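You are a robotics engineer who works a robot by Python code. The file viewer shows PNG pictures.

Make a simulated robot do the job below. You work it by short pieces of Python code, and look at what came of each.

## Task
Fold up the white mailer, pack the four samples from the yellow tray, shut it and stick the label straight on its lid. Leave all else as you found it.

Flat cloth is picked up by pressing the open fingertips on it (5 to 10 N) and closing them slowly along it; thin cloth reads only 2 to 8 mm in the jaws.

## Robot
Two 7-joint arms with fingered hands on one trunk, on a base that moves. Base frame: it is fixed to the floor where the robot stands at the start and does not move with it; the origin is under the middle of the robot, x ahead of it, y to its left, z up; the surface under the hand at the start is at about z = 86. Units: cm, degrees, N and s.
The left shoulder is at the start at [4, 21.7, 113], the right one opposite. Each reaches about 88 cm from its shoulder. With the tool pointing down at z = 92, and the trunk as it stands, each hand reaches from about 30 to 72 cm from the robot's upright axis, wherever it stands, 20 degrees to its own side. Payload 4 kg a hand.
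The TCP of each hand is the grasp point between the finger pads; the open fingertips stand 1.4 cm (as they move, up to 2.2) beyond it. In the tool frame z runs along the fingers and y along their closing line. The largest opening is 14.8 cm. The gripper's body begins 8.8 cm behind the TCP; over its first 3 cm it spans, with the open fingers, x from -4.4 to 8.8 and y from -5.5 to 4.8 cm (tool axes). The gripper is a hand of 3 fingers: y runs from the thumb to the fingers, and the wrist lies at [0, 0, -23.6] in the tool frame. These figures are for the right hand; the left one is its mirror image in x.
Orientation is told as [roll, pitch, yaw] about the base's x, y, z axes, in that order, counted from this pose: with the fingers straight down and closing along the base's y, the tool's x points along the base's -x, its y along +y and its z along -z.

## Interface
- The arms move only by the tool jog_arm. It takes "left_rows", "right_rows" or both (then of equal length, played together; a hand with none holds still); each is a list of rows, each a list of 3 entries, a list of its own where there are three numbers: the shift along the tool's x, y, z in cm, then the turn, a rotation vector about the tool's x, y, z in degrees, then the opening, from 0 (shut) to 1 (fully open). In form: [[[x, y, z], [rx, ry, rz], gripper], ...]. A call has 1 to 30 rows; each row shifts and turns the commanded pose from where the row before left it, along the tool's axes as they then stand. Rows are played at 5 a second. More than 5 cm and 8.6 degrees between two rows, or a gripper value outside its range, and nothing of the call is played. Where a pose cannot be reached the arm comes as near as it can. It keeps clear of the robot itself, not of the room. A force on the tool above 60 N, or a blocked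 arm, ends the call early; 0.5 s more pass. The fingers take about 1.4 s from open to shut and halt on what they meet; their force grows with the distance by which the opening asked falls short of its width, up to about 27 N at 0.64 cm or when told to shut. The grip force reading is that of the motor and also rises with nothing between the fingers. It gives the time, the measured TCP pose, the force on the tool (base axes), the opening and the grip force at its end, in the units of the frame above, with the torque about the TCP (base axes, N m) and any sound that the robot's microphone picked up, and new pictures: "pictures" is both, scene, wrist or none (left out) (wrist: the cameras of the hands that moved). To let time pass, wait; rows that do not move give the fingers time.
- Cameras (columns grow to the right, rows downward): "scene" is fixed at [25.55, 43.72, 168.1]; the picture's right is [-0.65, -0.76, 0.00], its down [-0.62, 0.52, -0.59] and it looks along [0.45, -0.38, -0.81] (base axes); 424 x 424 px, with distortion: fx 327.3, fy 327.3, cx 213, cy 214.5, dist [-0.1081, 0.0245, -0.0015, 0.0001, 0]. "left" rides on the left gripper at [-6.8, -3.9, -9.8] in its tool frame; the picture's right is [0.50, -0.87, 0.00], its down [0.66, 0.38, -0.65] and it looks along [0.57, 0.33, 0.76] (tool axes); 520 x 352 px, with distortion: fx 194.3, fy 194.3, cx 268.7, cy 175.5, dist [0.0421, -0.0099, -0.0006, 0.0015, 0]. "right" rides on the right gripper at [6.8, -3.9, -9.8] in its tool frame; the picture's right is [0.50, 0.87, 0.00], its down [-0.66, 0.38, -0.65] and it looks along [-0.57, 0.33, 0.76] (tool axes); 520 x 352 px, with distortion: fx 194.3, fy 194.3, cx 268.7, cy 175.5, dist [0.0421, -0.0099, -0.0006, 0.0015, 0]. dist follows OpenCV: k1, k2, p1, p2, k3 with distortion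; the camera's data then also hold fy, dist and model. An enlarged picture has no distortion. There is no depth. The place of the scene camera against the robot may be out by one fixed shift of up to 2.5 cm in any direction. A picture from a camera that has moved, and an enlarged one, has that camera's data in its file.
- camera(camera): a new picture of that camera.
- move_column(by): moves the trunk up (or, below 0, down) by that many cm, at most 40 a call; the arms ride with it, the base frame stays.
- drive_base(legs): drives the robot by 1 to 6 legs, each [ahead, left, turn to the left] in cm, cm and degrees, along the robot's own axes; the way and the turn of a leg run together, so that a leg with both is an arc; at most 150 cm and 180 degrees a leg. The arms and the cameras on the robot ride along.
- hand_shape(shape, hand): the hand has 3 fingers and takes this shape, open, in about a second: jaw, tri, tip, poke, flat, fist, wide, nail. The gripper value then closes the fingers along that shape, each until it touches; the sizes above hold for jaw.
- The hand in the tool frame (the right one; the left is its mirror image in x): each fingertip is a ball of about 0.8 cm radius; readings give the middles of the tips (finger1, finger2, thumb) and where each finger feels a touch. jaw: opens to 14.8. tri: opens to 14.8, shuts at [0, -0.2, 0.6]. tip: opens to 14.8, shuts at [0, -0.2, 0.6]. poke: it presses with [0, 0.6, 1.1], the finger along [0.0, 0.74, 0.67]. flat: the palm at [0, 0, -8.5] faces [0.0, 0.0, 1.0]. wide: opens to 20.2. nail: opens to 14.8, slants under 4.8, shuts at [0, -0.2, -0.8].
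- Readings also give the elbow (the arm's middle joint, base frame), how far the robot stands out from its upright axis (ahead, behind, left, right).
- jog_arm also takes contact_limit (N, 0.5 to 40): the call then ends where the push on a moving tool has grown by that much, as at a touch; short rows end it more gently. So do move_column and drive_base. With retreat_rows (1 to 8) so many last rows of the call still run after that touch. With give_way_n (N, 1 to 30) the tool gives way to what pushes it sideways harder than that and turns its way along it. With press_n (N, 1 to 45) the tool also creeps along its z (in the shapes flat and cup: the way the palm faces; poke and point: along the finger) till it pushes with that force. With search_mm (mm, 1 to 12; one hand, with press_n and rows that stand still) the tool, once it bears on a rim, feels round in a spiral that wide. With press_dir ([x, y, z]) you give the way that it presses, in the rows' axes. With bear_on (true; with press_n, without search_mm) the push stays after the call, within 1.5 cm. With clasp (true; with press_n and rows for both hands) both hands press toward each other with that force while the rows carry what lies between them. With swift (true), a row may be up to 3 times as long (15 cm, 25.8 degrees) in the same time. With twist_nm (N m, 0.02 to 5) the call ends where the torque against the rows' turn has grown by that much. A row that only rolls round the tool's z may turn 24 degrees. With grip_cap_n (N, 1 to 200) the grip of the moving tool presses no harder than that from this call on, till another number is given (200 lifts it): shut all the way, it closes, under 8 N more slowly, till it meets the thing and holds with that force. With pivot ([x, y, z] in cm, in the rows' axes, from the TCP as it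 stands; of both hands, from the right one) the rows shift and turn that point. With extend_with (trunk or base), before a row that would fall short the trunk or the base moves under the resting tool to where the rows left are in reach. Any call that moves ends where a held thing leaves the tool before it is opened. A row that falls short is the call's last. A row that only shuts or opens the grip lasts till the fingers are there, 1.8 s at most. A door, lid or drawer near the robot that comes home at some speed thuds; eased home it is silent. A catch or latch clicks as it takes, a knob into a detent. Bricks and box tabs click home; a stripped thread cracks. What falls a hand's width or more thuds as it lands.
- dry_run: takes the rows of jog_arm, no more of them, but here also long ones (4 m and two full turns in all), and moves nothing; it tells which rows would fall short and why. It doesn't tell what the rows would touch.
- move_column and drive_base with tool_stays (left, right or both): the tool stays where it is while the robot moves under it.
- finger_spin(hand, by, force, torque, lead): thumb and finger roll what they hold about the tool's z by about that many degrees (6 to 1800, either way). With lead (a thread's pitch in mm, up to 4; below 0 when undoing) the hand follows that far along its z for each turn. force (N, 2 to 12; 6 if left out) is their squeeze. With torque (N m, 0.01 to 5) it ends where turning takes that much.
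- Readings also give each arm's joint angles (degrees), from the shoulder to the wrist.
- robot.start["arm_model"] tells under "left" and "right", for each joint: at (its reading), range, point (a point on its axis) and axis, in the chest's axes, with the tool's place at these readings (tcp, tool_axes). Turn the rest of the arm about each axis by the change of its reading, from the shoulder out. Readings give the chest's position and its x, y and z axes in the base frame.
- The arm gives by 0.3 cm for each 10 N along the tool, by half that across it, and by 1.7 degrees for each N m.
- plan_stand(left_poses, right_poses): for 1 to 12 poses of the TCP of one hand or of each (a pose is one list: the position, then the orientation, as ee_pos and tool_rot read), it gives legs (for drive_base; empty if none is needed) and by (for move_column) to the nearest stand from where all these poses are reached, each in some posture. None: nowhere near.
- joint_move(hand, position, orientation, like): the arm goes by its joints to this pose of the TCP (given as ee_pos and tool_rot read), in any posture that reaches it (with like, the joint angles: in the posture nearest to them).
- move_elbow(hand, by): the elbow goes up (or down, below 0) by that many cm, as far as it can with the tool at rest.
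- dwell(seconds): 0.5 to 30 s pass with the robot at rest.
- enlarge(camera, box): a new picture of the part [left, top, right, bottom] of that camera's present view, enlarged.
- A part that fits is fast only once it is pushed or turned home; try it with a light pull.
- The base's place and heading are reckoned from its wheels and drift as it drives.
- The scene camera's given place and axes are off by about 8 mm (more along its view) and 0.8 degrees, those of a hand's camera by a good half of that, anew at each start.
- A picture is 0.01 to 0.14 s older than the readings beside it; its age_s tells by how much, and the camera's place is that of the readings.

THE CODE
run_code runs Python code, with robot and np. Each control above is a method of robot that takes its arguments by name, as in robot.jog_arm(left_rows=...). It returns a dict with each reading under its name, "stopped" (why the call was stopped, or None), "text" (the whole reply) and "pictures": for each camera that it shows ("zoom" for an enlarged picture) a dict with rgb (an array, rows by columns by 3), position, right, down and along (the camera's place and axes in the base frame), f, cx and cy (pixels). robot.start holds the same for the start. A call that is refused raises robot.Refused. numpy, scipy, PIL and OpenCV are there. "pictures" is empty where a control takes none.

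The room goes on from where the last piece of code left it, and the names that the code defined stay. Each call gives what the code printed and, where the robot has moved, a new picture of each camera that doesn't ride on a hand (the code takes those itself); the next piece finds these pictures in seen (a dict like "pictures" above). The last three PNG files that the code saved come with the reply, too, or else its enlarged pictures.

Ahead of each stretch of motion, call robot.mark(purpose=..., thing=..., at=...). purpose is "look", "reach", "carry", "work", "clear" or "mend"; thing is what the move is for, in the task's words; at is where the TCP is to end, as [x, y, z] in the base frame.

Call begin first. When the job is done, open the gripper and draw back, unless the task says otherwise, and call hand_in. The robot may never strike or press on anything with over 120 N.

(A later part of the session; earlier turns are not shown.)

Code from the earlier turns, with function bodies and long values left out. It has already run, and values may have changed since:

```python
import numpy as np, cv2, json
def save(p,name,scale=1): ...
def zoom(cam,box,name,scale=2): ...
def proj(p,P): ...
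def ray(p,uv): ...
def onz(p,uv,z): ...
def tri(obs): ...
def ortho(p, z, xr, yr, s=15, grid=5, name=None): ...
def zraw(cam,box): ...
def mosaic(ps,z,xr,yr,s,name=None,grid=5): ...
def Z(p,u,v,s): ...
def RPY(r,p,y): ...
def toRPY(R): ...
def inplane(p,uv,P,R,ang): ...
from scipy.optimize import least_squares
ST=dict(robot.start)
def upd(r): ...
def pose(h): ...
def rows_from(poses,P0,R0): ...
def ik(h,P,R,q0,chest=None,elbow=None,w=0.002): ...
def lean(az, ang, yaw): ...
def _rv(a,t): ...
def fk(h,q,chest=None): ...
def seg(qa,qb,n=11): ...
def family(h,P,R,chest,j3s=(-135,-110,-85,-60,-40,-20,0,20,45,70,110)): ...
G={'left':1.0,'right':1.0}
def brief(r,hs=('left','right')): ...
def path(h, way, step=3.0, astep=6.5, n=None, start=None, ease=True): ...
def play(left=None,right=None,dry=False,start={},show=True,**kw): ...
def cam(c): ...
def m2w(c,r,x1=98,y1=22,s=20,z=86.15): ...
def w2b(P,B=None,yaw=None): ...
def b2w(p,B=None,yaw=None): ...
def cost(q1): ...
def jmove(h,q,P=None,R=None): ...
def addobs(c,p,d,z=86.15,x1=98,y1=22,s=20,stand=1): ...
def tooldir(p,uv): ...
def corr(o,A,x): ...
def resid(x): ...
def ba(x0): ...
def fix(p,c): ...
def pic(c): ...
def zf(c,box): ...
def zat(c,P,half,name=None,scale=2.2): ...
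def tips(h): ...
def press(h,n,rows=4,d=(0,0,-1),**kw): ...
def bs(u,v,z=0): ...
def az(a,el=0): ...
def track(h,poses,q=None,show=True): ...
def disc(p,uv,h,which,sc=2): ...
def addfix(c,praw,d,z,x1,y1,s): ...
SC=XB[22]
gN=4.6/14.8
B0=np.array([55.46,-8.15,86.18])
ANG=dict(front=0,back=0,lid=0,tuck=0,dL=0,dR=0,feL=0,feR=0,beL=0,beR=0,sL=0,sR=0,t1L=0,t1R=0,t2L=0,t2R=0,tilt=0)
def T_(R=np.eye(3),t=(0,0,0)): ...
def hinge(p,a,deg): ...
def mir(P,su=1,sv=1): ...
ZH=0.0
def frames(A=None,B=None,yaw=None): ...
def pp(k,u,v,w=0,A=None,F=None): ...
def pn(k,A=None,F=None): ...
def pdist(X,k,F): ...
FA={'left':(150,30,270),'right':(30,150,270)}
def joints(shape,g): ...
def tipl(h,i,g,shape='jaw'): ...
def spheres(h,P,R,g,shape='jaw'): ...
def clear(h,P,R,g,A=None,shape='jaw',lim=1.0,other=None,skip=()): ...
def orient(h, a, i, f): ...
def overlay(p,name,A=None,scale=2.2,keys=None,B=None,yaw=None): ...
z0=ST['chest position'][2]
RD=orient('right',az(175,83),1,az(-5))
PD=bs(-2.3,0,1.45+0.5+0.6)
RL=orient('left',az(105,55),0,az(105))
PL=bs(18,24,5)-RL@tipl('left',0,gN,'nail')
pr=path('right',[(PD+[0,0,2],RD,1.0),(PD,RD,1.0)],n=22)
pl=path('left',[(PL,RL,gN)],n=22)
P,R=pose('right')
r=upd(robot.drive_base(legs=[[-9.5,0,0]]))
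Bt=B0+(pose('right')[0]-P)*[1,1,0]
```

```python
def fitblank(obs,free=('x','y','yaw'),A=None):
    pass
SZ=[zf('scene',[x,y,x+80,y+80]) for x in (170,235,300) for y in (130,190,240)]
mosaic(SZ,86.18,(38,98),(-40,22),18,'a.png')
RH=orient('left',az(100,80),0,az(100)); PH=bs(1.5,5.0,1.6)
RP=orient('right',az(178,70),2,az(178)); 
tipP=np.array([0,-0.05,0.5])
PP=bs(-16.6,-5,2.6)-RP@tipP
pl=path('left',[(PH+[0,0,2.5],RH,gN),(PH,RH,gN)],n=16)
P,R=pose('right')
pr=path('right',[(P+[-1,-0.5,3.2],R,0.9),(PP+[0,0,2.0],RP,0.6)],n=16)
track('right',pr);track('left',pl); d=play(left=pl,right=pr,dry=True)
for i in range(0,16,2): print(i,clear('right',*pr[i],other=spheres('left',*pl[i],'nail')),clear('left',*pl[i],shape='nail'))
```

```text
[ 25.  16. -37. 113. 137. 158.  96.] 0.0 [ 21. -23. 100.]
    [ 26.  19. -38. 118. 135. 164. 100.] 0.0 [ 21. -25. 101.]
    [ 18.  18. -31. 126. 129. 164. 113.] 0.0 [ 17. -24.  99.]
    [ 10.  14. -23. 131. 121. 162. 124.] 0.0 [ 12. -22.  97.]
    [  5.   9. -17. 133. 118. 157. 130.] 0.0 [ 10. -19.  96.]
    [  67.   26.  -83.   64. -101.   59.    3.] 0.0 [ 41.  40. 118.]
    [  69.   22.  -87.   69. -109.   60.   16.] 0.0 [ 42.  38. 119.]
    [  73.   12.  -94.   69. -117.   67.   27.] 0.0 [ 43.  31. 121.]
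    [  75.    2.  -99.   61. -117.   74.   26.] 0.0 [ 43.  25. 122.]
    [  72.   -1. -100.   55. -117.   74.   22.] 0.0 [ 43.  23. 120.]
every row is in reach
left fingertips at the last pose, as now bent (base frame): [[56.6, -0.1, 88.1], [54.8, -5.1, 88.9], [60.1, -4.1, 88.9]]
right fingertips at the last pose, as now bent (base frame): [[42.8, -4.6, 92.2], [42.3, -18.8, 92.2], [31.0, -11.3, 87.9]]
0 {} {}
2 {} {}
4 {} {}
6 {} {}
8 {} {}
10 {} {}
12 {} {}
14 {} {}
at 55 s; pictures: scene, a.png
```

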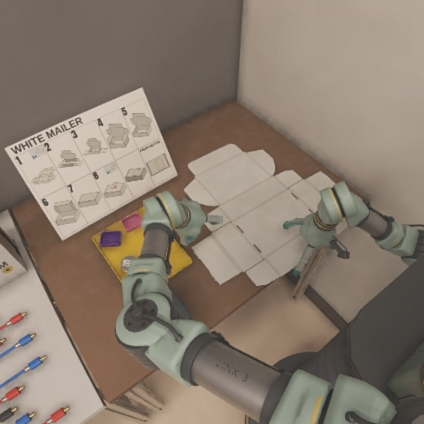

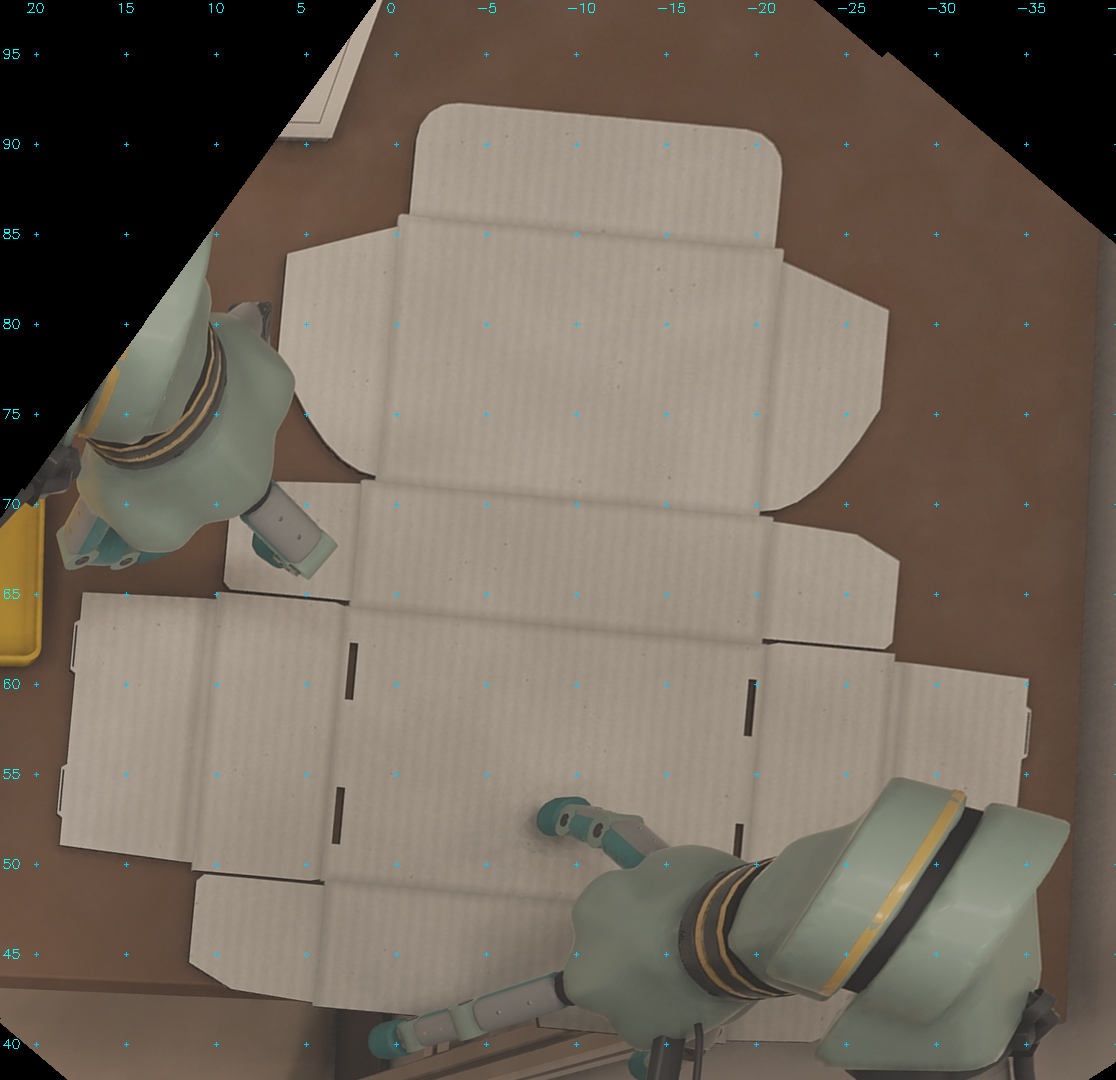

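```python
B0=np.array([55.67,-8.25,86.18]); BY=-5.2
PH=bs(1.5,5.0,1.2); PP=bs(-16.8,-5,2.6)-RP@tipP
pl=path('left',[(PH+[0,0,2.5],RH,gN),(PH,RH,gN)],n=16)
P,R=pose('right')
pr=path('right',[(P+[-1,-0.5,3.2],R,0.9),(PP+[0,0,1.0],RP,0.6)],n=16)
robot.mark(purpose='reach',thing='white mailer (front wall)',at=(PP+[0,0,1]).round(1).tolist())
r=play(left=pl,right=pr)
r=upd(robot.hand_shape(shape='poke',hand='right')); G['right']=1.0; print(r['text'])
print(tips('left').round(2),tips('right').round(2))
save(cam('right'),'r.png',2); save(cam('left'),'l.png',2); zat('scene',tips('right')[2]+[0,0,5],45,'z1.png');
```

```text
t 59.3 stopped: None
  left [57.61, -3.31, 87.36] [-5.0, 8.3, 69.6] F [1.2, 0.3, -0.2] gap 4.71 grip 0.0 q [72.2, -0.4, -100.5, 55.7, -117.3, 73.1, 23.4] elbow [42.72, 23.35, 119.88]
  right [38.49, -11.63, 90.36] [20.1, -0.2, -92.0] F [-0.9, -0.2, -0.4] gap 8.77 grip 0.0 q [4.0, 9.2, -18.2, 133.0, 121.3, 151.9, 135.2] elbow [9.03, -18.51, 95.78]
  > left joints allow a turn about the tool's z of: [190.0, -170.0]
  > right joints allow a turn about the tool's z of: [40.0, -360.0]
  > stops so far: 1
t: 60.9
left_ee_pos: [57.6, -3.32, 87.35]
left_tool_rot: [-5.0, 8.4, 69.6]
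left_ft_force: [-0.4, -0.8, -0.7]
left_torque: [-0.02, 0.02, -0.04]
left_finger_gap: 4.71
left_grasp_force: 0.0
left_shape: nail
left_fingertips: [[-2.59, 1.53, -0.75], [2.69, 1.56, -0.78], [0.07, -3.11, -0.82]]
left_joint angles: [72.2, -0.4, -100.5, 55.7, -117.3, 73.1, 23.4]
left_elbow: [42.72, 23.35, 119.88]
right_ee_pos: [38.51, -11.47, 90.36]
right_tool_rot: [20.1, -0.2, -92.0]
right_ft_force: [-0.2, -0.5, 0.8]
right_torque: [0.0, -0.02, -0.02]
right_finger_gap: 0.01
right_grasp_force: 0.0
right_shape: poke
right_fingertips: [[1.43, 0.84, -2.85], [-1.37, 0.86, -2.94], [0.01, 0.42, 0.49]]
right_joint angles: [3.9, 9.1, -18.3, 133.0, 121.3, 151.7, 135.3]
right_elbow: [8.85, -18.77, 95.98]
trunk travel left (down, up): [-48.7, 1.8]
robot x, y, heading: [2.19, 8.39, -5.5]
stands out: [63.7, 27.6, 27.6, 32.9]
chest position: [2.83, 8.49, 131.72]
chest axes: [[0.9953, -0.0969, -0.0039], [0.0969, 0.9953, 0.0007], [0.0039, -0.0011, 1.0]]
stops so far: 1
[[57.03 -0.28 87.58]
 [55.18 -5.16 88.38]
 [60.47 -4.29 88.44]] [[ 38.37 -10.02  93.32]
 [ 38.26 -12.82  93.42]
 [ 39.07 -11.48  90.04]]
at 61 s; pictures: scene, r.png, l.png, z1.png
```

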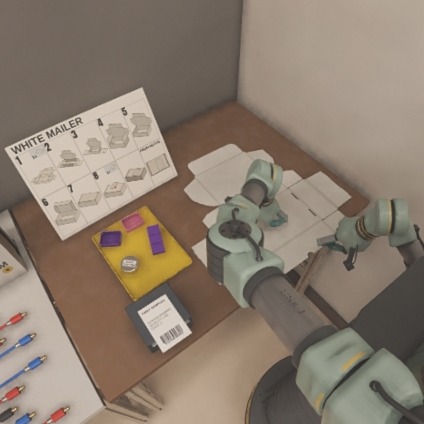

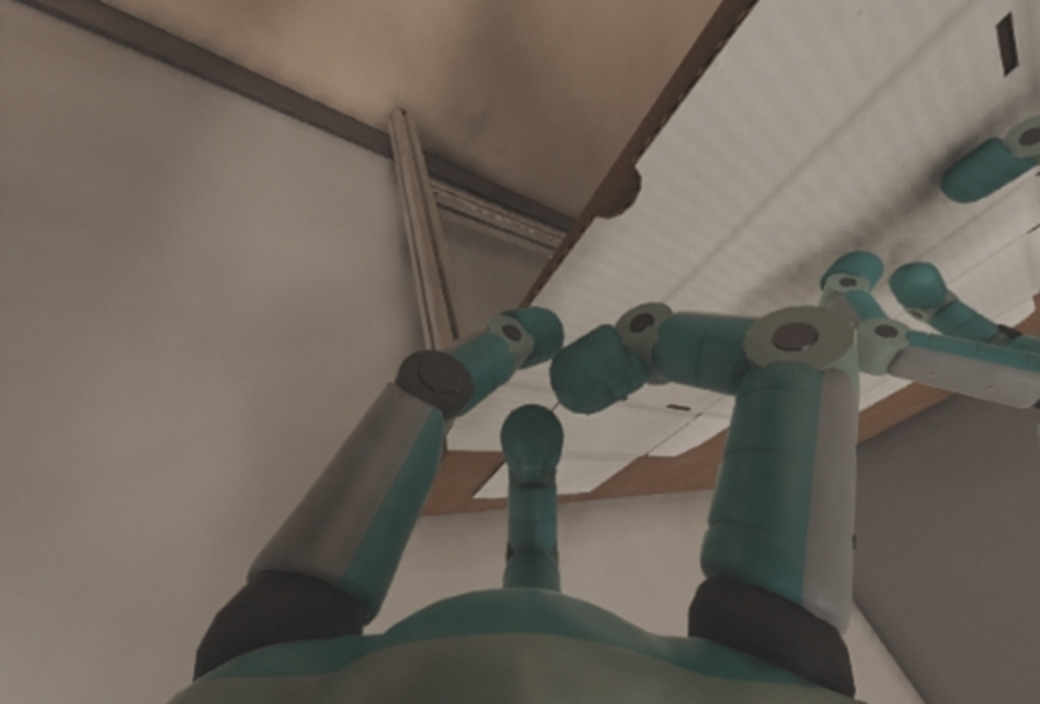

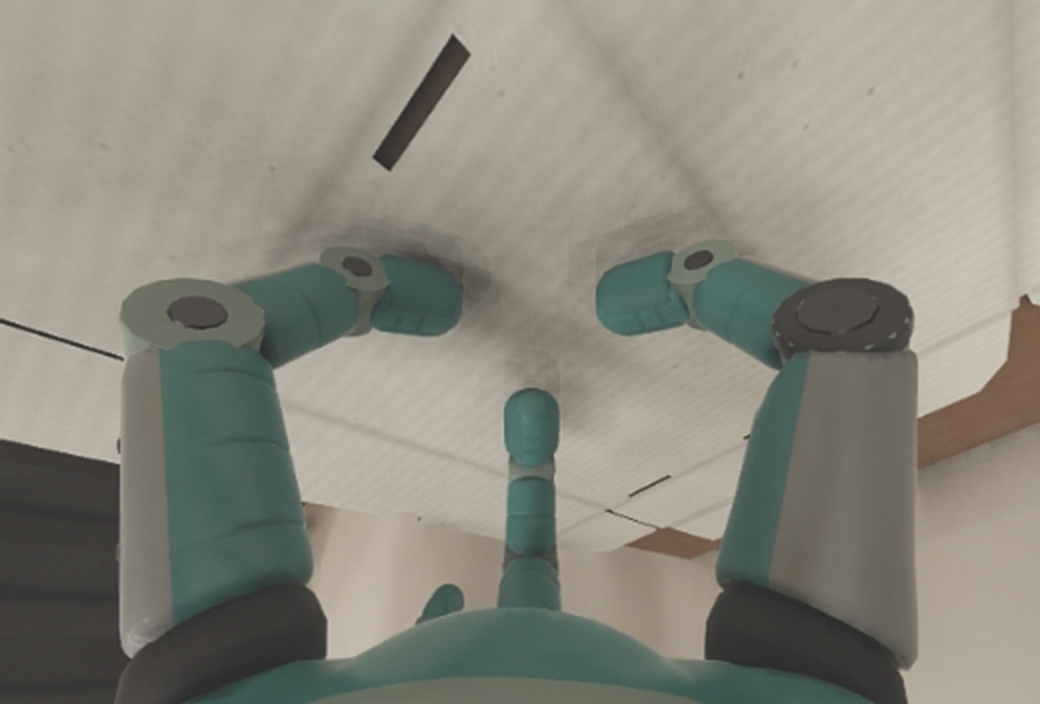

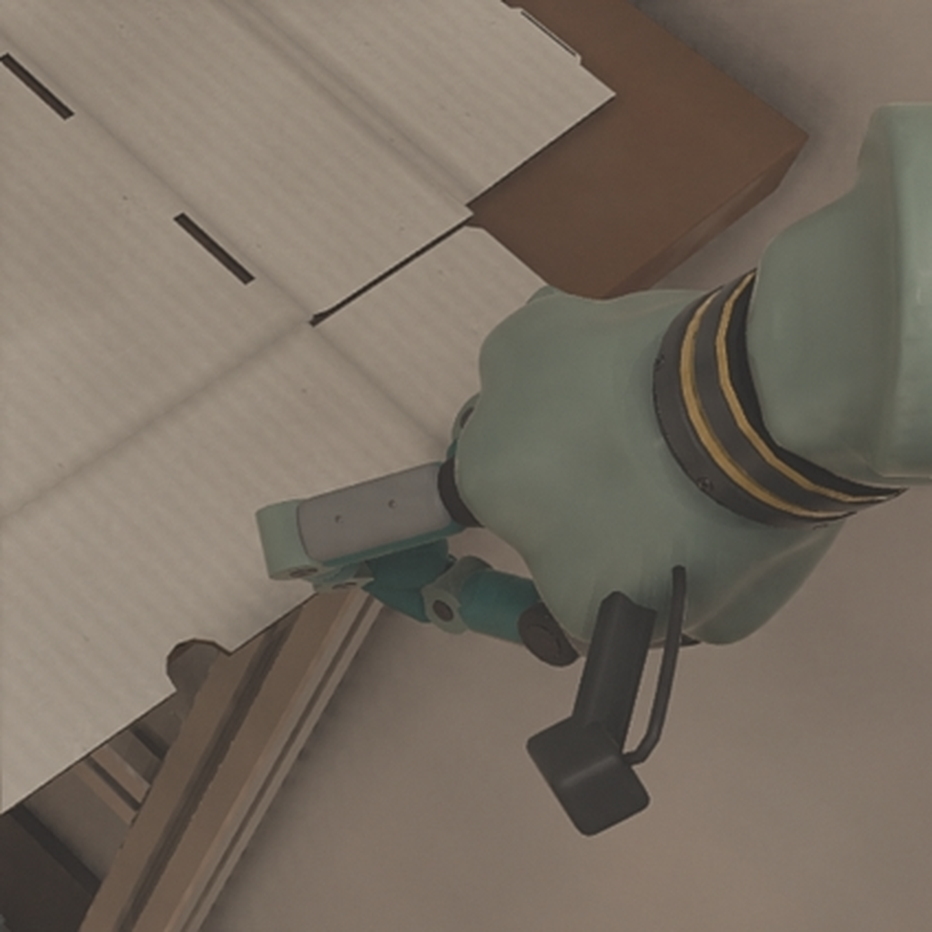

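```python
Rf=pic('right')
tD,tP,fD,fP=disc(Rf,(511,331),'right','thumb'),disc(Rf,(437,381),'right','thumb'),disc(Rf,(640,327),'right','f'),disc(Rf,(797,336),'right','f'); print(tD,tP,fD,fP)
_j=joints
def joints(shape,g,i=2):
    if shape=='poke':
        return np.array([(4,-8.8),tP,tD,(-0.42,0.49)]) if i==2 else np.array([(4,-8.8),fP,fD,(1.64,-2.9)])
    return _j(shape,g)
def tipl(h,i,g,shape='jaw'):
    r,z=joints(shape,g,i)[3]; return az(FA[h][i])*r+[0,0,z]
def spheres(h,P,R,g,shape='jaw'):
    X=[];rad=[];nm=[]
    for i in range(3):
        e=az(FA[h][i]);J=joints(shape,g,i)
        for j,n in((0,4),(1,3),(2,2)):
            for t in np.arange(n)/n:
                q=J[j]+(J[j+1]-J[j])*t; X.append(e*q[0]+[0,0,q[1]]);rad.append(0.85);nm.append('f%d'%i)
        X.append(e*J[3][0]+[0,0,J[3][1]]);rad.append(0.85);nm.append('tip%d'%i)
    for a in range(0,360,30):
        for z in(-9.9,-12): X.append(az(a)*3.7+[0,0,z]);rad.append(1.2);nm.append('palm')
    X.append([0,0,-16]);rad.append(3.6);nm.append('wrist');X.append([0,0,-23.6]);rad.append(6.8);nm.append('wrist')
    sx=1 if h=='right' else -1
    X.append([sx*7.3,-4.2,-10.8]);rad.append(1.9);nm.append('cam');X.append([sx*5.2,-3,-13]);rad.append(1.2);nm.append('cam')
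    return P+np.array(X)@R.T,np.array(rad),nm
def cur(h): return spheres(h,*pose(h),G[h],ST[h+'_shape'])
robot.mark(purpose='work',thing='white mailer',at=(pose('left')[0]-[0,0,0.6]).round(1).tolist())
r=press('left',8,7,bear_on=True); print(tips('left').round(2))
tipP=tipl('right',2,1,'poke')
RP=orient('right',az(178,65),2,az(178))
def fw(th,rho=5.8,v=-5): return pp('front',-7.8-rho/SC,v,-1.15,dict(front=th))
way=[(bs(-16.4,-5,-0.3),0),(bs(-15.9,-5,-1.5),0),(bs(-14.5,-5,-1.5),0),(bs(-14.5,-5,0.2),12)]+[(fw(t),t) for t in (25,40,55,70,85,100,115,125)]
for X,t in way: print(t,X.round(1),clear('right',X-RP@tipP,RP,1,dict(front=t),'poke',other=cur('left')),clear('left',*pose('left'),gN,dict(front=t),'nail',skip=[(a,b) for a in('tip0','f0','tip1','tip2','f1','f2') for b in('base','table')]))
track('right',[(X-RP@tipP,RP) for X,t in way]);
```

```text
[ 0.94 -0.85] [ 2.66 -3.92] [ 3.85 -2.59] [ 6.43 -4.6 ]
t 62.9 stopped: None
  left [57.45, -3.12, 86.72] [-5.0, 7.9, 69.7] F [-1.9, 1.7, 9.0] gap 4.77 grip 0.2 q [71.4, -1.3, -100.7, 53.5, -117.2, 72.8, 22.5] elbow [42.36, 22.56, 119.6]
  > left_mean force: [-0.88, 1.1, 5.19]
  > left_still pressing with: 8
  > left_touch: [[-2.68, 1.6, -0.16], -, -]
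  > right_mean force: [0.08, 0.1, 0.08]
  > left joints allow a turn about the tool's z of: [190.0, -170.0]
  > stops so far: 1
[[ 5.688e+01 -8.000e-02  8.711e+01]
 [ 5.503e+01 -4.970e+00  8.772e+01]
 [ 6.032e+01 -4.090e+00  8.781e+01]]
0 [ 39.1 -11.7  85.9] {'tip2-front': 0.7} {'f0-sL': 0.8}
0 [ 39.6 -11.8  84.7] {'tip2-front': 0.8} {'f0-sL': 0.8}
0 [ 40.9 -11.9  84.7] {'f1-front': 1.0, 'f2-front': 0.3, 'tip2-front': 0.4, 'tip2-table': 0.3} {'f0-sL': 0.8}
12 [ 40.9 -11.9  86.4] {'f2-front': 0.1, 'tip2-front': 0.1, 'tip2-table': 0.4} {'f0-sL': 0.8}
25 [ 41.8 -12.   87.6] {'f0-front': 1.0, 'tip0-front': 1.0, 'f1-front': 1.0, 'tip1-front': 0.9, 'f2-front': 0.2, 'tip2-front': 0.1, 'tip2-table': 0.8} {'f0-sL': 0.8}
40 [ 42.4 -12.   89. ] {'f0-front': 1.0, 'f1-front': 0.9, 'f2-front': 0.4, 'tip2-front': 0.1} {'f0-sL': 0.8}
55 [ 43.3 -12.1  90.3] {'f1-front': 1.0, 'f2-front': 0.6, 'tip2-front': 0.1} {'f0-sL': 0.8}
70 [ 44.5 -12.2  91.2] {'f2-front': 0.8, 'tip2-front': 0.1} {'f0-sL': 0.8}
85 [ 45.9 -12.3  91.9] {'f2-front': 0.9, 'tip2-front': 0.1} {'f0-sL': 0.8}
100 [ 47.4 -12.5  92.1] {'tip2-front': 0.1} {'f0-sL': 0.8}
115 [ 48.9 -12.6  91.9] {'tip2-front': 0.1} {'f1-front': 0.6, 'f0-sL': 0.8}
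125 [ 49.9 -12.7  91.6] {'f2-front': 1.0, 'tip2-front': 0.1} {'f1-front': -0.6, 'f0-sL': 0.8}
    [ -5.   2. -11. 128. 136. 121. 145.] 0.01 [  4. -14.  95.]
    [ -3.   0.  -9. 123. 138. 116. 146.] 0.0 [  5. -13.  95.]
    [  3.   4. -13. 127. 132. 132. 142.] 0.0 [  9. -16.  96.]
    [ 11.   6. -15. 124. 130. 140. 140.] 0.0 [ 14. -18.  97.]
    [ 16.   4. -12. 116. 133. 134. 140.] 0.0 [ 17. -16.  98.]
at 63 s; pictures: scene
```

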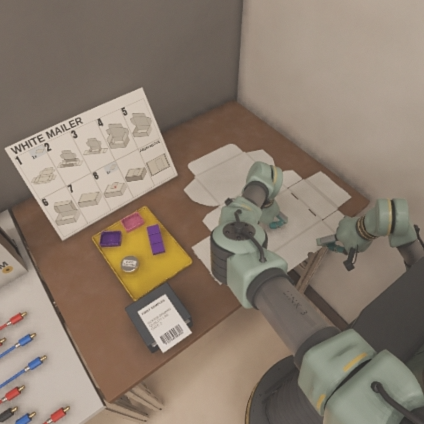

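```python
np.set_printoptions(suppress=True,precision=2,linewidth=160)
W1=[(X-RP@tipP,RP,1.0) for X,t in way[:7]]
p=path('right',W1,step=1.0,astep=4); p+=[p[-1]]*4
d=play(right=p,dry=True)
if 'every row' in d['text']:
    robot.mark(purpose='work',thing='white mailer (front wall)',at=W1[-1][0].round(1).tolist())
    r=play(right=p)
    overlay(zf('scene',[200,170,370,340]),'a.png',dict(front=55),scale=2.6); overlay(pic('right'),'b.png',dict(front=55)); overlay(pic('left'),'c.png',dict(front=55))
```

```text
every row is in reach
right fingertips at the last pose, as now bent (base frame): [[42.3, -10.5, 93.9], [42.2, -13.9, 93.8], [43.0, -12.2, 89.9]]
t 67.7 stopped: None
  right [42.54, -12.23, 90.37] [24.9, 0.5, -91.9] F [-4.5, -1.4, -2.4] gap 0.01 grip 0.1 q [4.5, 3.0, -11.4, 128.1, 129.3, 136.5, 137.3] elbow [9.8, -15.27, 95.49]
  > left_mean force: [4.18, -0.51, 10.22]
  > left_still pressing with: 8
  > left_touch: [[-1.95, 1.73, -0.05], -, -]
  > right_mean force: [-4.33, -1.76, -3.7]
  > right_touch: [-, -, [0.07, 0.35, 0.04]]
  > right joints allow a turn about the tool's z of: [20.0, -360.0]
  > stops so far: 1
at 68 s; pictures: scene, a.png, b.png, c.png
```

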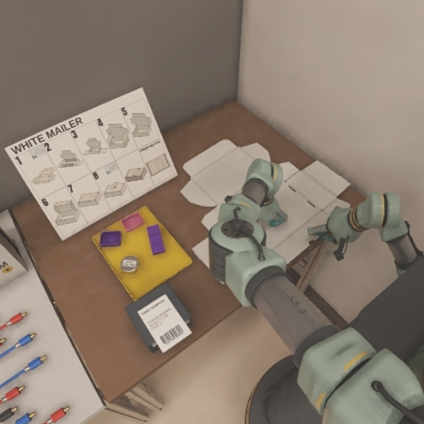

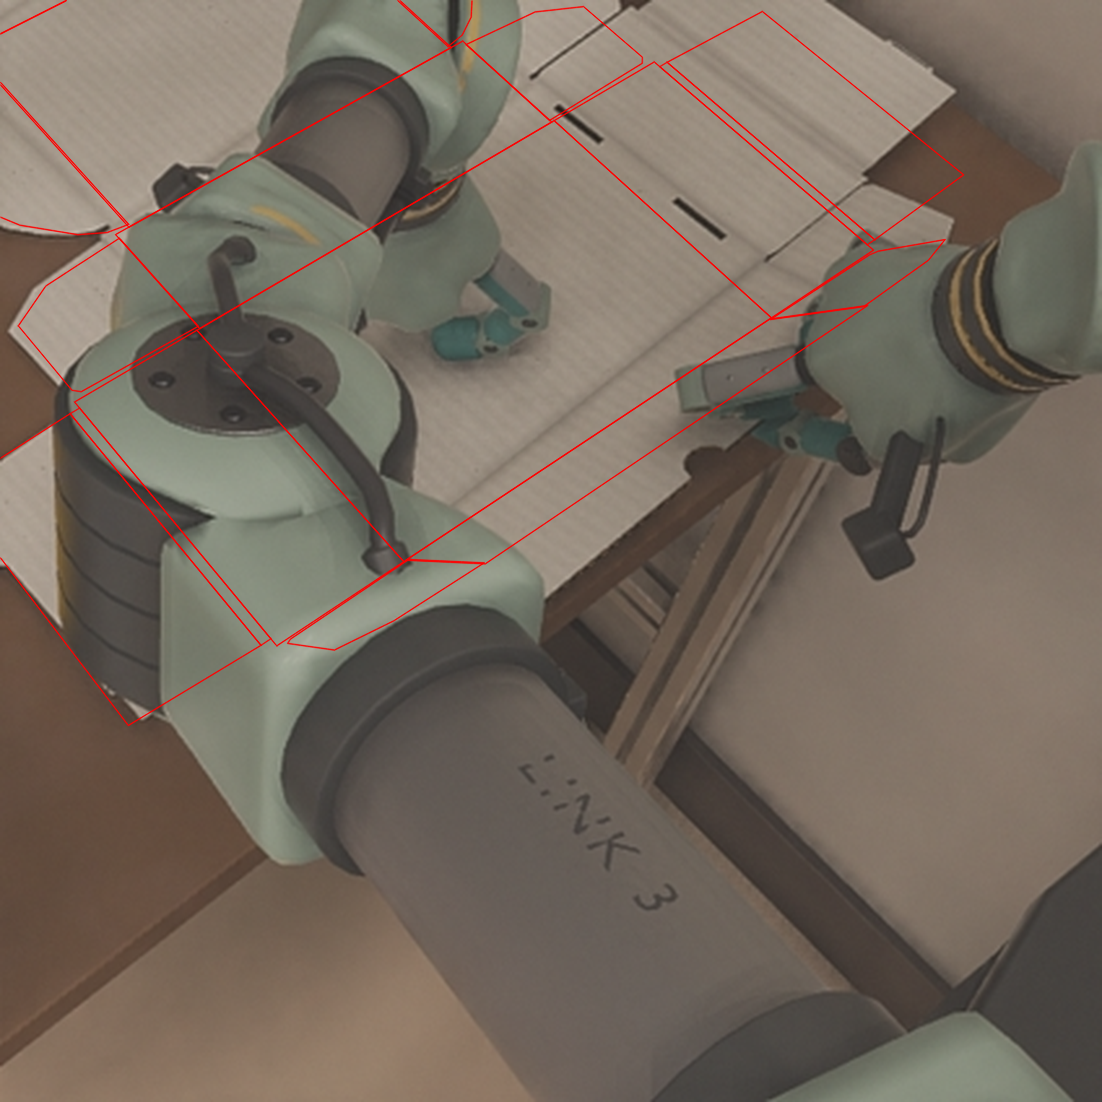

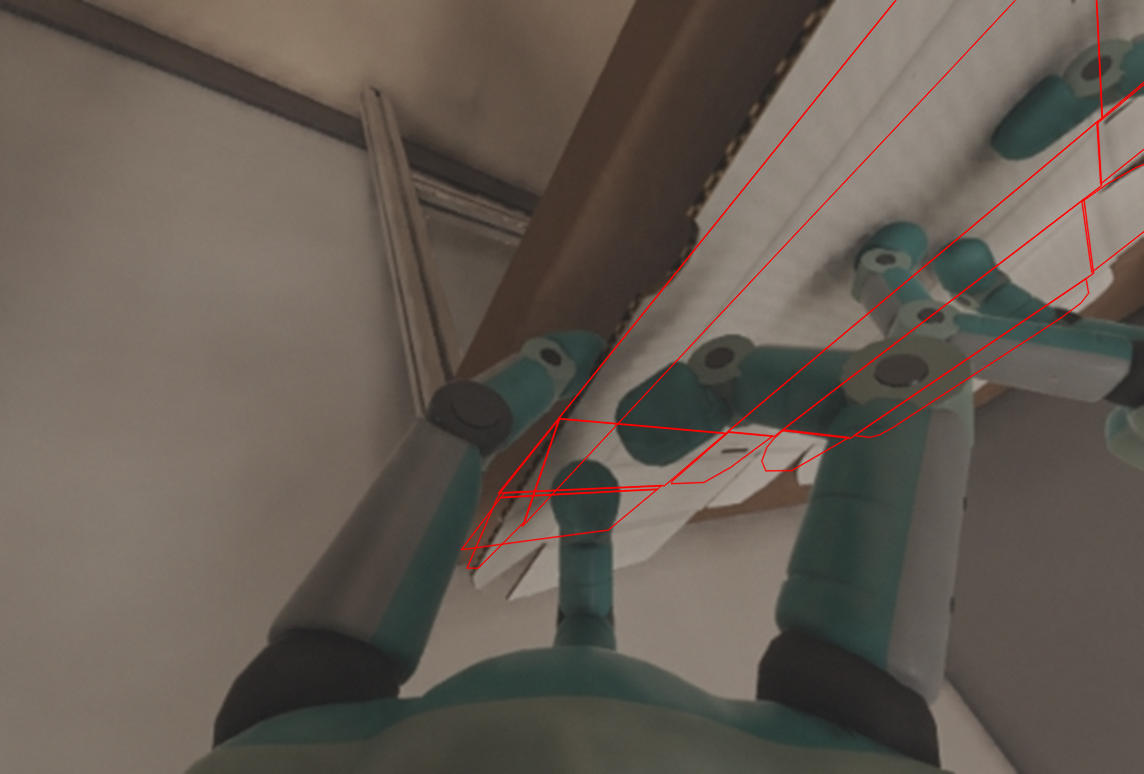

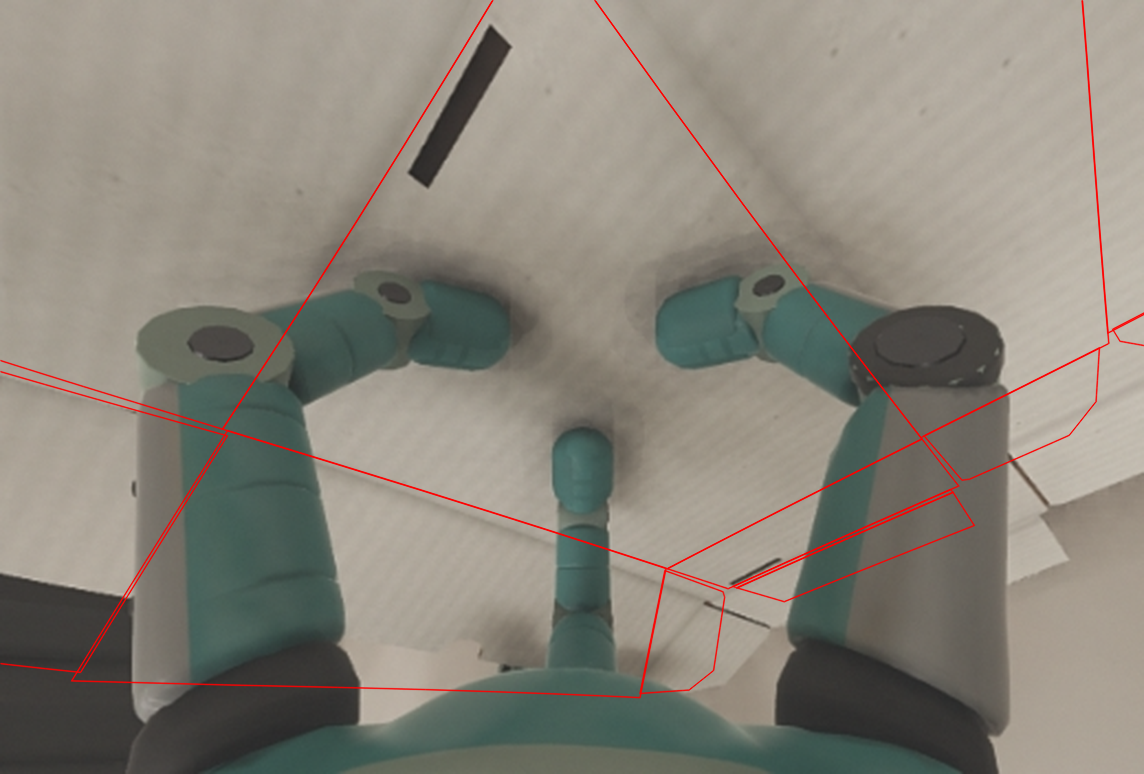

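```python
def frames(A=None,B=None,yaw=None):
    a=dict(ANG); a.update(A or {})
    B=B0 if B is None else B; yaw=BY if yaw is None else yaw
    Rb=_rv([0,0,1],np.radians(yaw+a.get('dyaw',0)))@_rv([0,-1,0],np.radians(a['tilt']))@_rv([1,0,0],np.radians(a.get('roll',0)))
    W=T_(Rb*SC,B+np.array([a.get('dx',0),a.get('dy',0),a.get('dz',0)]))
    F={'base':W}
    F['front']=W@hinge((-7.8,0,ZH),(0,1,0),a['front']); F['back']=W@hinge((7.8,0,ZH),(0,-1,0),a['back'])
    F['lid']=F['back']@hinge((14.9,0,ZH),(0,-1,0),a['lid']); F['tuck']=F['lid']@hinge((29.8,0,ZH),(0,-1,0),a['tuck'])
    for S,s in(('L',1),('R',-1)):
        F['fe'+S]=F['front']@hinge((0,s*11.6,ZH),(s,0,0),a['fe'+S]); F['be'+S]=F['back']@hinge((0,s*11.6,ZH),(s,0,0),a['be'+S])
        F['d'+S]=F['lid']@hinge((0,s*10.7,ZH),(s,0,0),a['d'+S])
        F['s'+S]=W@hinge((0,s*11.8,ZH),(s,0,0),a['s'+S]); F['t'+S]=F['s'+S]@hinge((0,s*19.1,ZH),(s,0,0),a['t1'+S]); F['i'+S]=F['t'+S]@hinge((0,s*19.65,ZH),(s,0,0),a['t2'+S])
    return F
def fit(obs,free,A=None,sig=None):
    # obs: (picture, scale, panel, (u,v[,w]), (col,row)); for an edge, ((u,v),(u,v)) in place of the point
    A=dict(A or {}); x0=np.array([A.get(k,ANG.get(k,0)) for k in free],float)
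    def f(x):
        F=frames({**A,**dict(zip(free,x))}); e=[]
        for p,s,k,uv,px in obs:
            o,d=ray(p,((px[0]+.5)/s-.5,(px[1]+.5)/s-.5))
            if np.ndim(uv[0])==0: e+=list(np.cross(pp(k,*uv,F=F)-o,d))
            else:
                a,b=pp(k,*uv[0],F=F),pp(k,*uv[1],F=F); n=np.cross(b-a,d); e.append((a-o)@n/np.linalg.norm(n))
        return np.array(e+list((x-x0)*0.002))
    s=least_squares(f,x0); out={**A,**{k:round(float(v),2) for k,v in zip(free,s.x)}}
    sd=0.1*np.sqrt(np.diag(np.linalg.inv(s.jac.T@s.jac)))
    print({k:(out[k],round(float(e),1)) for k,e in zip(free,sd)},'max err',np.abs(s.fun).max().round(2)); return out
def adopt(A):
    global B0,BY
    B0=B0+[A.get('dx',0),A.get('dy',0),0]; BY=BY+A.get('dyaw',0)
    for k in ANG:
        if k in A and k!='tilt': ANG[k]=A[k]
    print('B0',B0,'yaw',round(BY,1))
Sa=zf('scene',[170,125,370,325]); save(Sa,'a.png',2.6)
Ra=pic('right'); save(Ra,'b.png',2.2)
```

```text
at 68 s; pictures: a.png, b.png
```

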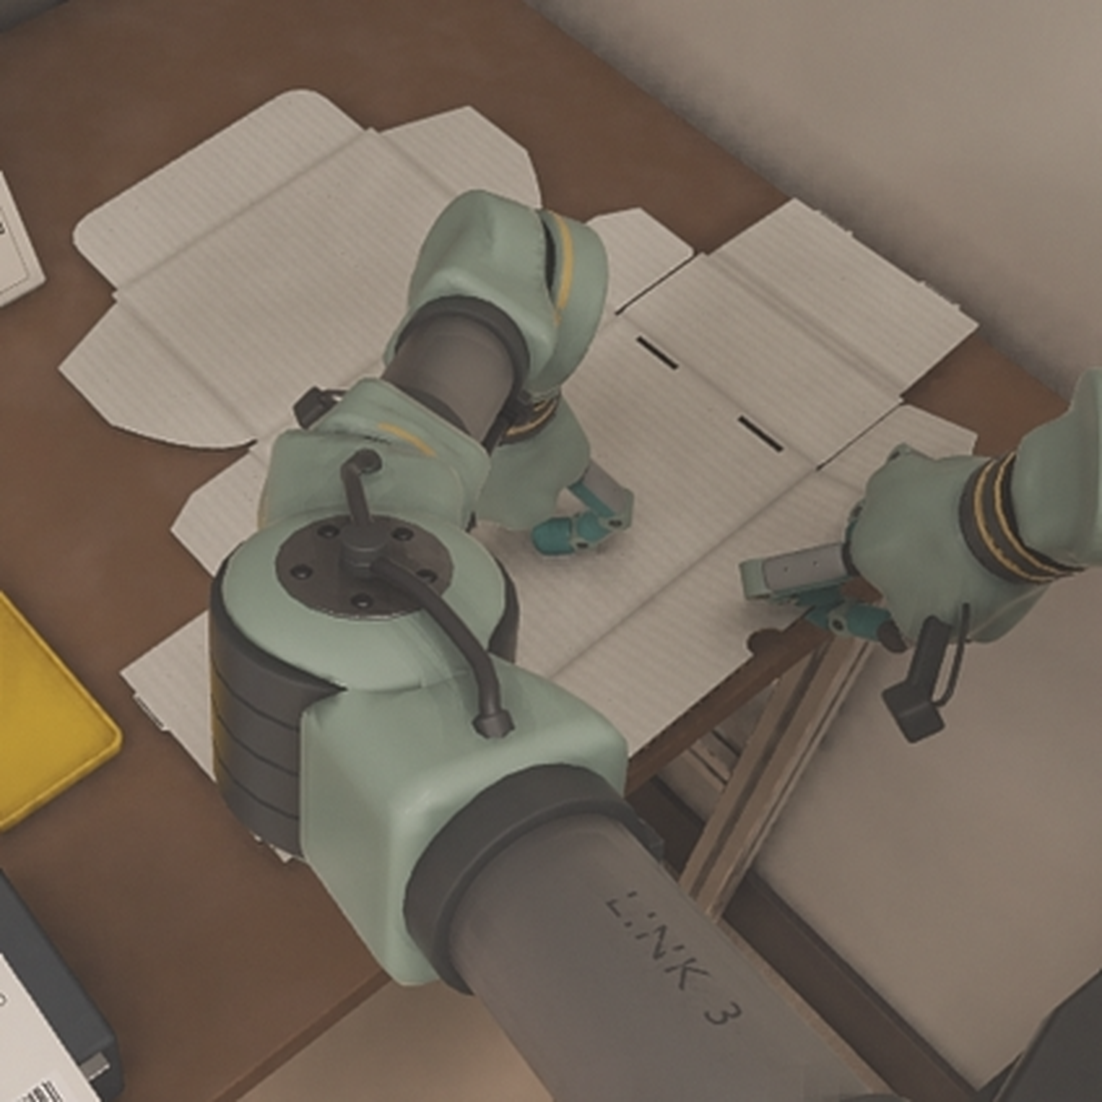

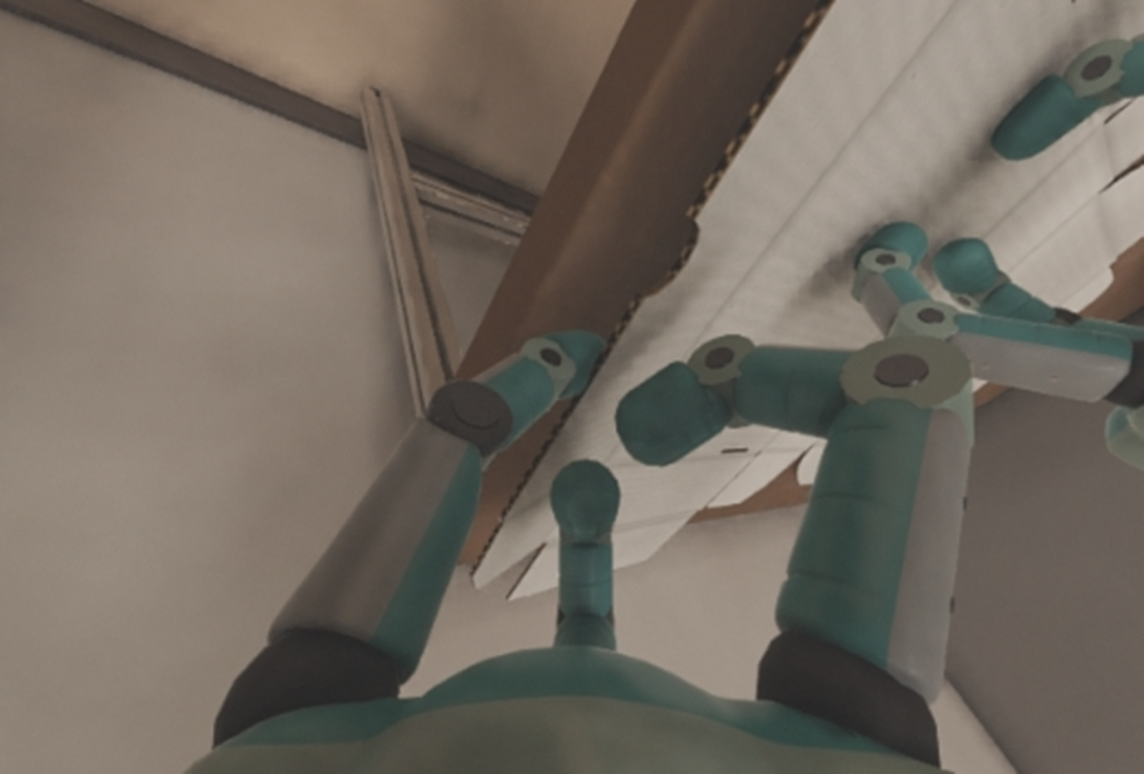

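```python
obs=[(Sa,2.6,'base',(4.06,-11.25),(657,353)),(Sa,2.6,'base',(-4.06,-11.25),(760,433)),(Sa,2.6,'iR',(7.1,-26.65),(796,198)),(Sa,2.6,'iR',(-7.1,-26.65),(978,325)),
(Sa,2.6,'iL',(7.1,26.65),(121,673)),(Sa,2.6,'beL',(13.03,18.82),(171,530)),(Sa,2.6,'beR',(13.03,-18.82),(638,208)),(Sa,2.6,'dL',(27.02,16.95),(59,370)),(Sa,2.6,'dR',(27.02,-16.95),(469,107)),
(Sa,2.6,'lid',(29.8,10.85),(113,292)),(Sa,2.6,'lid',(29.8,-10.85),(372,128)),(Sa,2.6,'base',(-7.85,-11.7),(819,468)),(Sa,2.6,'feR',(-13.03,-18.82),(975,436)),(Sa,2.6,'front',(-14.8,1.05),(754,655)),
(Ra,2.2,'front',(-14.8,1.05),(697,214)),(Ra,2.2,'front',(-14.8,-1.05),(645,297)),(Ra,2.2,'iR',(-7.1,-26.65),(508,599)),(Ra,2.2,'base',(4.06,-11.25),(735,451))]
A=fit(obs,['dx','dy','dz','dyaw','tilt','roll','front','back','lid','sL','sR'],dict(front=25))
print(tips('left'),tips('right')[2])
```

```text
{'dx': (1.09, 0.1), 'dy': (-0.11, 0.1), 'dz': (1.49, 0.1), 'dyaw': (2.86, 0.1), 'tilt': (-2.01, 0.5), 'roll': (-4.57, 0.2), 'front': (19.73, 1.3), 'back': (2.24, 2.0), 'lid': (-0.98, 2.4), 'sL': (2.8, 1.0), 'sR': (0.33, 0.5)} max err 0.23
[[57.27 -0.14 87.68]
 [55.25 -5.05 88.46]
 [60.6  -4.25 88.52]] [ 42.78 -12.27  89.91]
at 68 s; pictures: none, as the robot has not moved
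```

```python
adopt({k:A[k] for k in('dx','dy','dyaw')})
P,R=pose('right')
T=P+np.array([1.2,-0.05,-2.3])
robot.mark(purpose='mend',thing='white mailer (front wall)',at=T.round(1).tolist())
p=path('right',[(P+[0.3,0,-1.3],R,1),(T,R,1)],step=0.6); p+=[p[-1]]*3
r=play(right=p); print(tips('right')[2],tips('left'))
overlay(zf('scene',[170,125,370,325]),'a.png',dict(front=25),scale=2.6); overlay(pic('right'),'b.png',dict(front=25))
```

```text
B0 [56.76 -8.36 86.18] yaw -2.3
t 70.3 stopped: None
  right [43.91, -12.17, 88.2] [25.0, 0.5, -91.8] F [-1.0, -2.0, -2.2] gap 0.01 grip 0.0 q [3.7, -0.5, -8.3, 123.0, 133.3, 127.0, 138.9] elbow [9.58, -12.84, 95.39]
  > left_mean force: [1.21, 1.23, 5.44]
  > left_still pressing with: 8
  > left_touch: [[-2.53, 1.79, -0.05], -, -]
  > right_mean force: [-1.78, -1.53, -2.11]
  > right_touch: [-, -, [0.05, -0.31, -0.61]]
  > right joints allow a turn about the tool's z of: [10.0, -360.0]
  > stops so far: 1
[ 44.16 -12.21  87.74] [[57.19  0.07 87.28]
 [55.25 -4.98 88.09]
 [60.59 -4.15 88.14]]
at 70 s; pictures: scene, a.png, b.png
```

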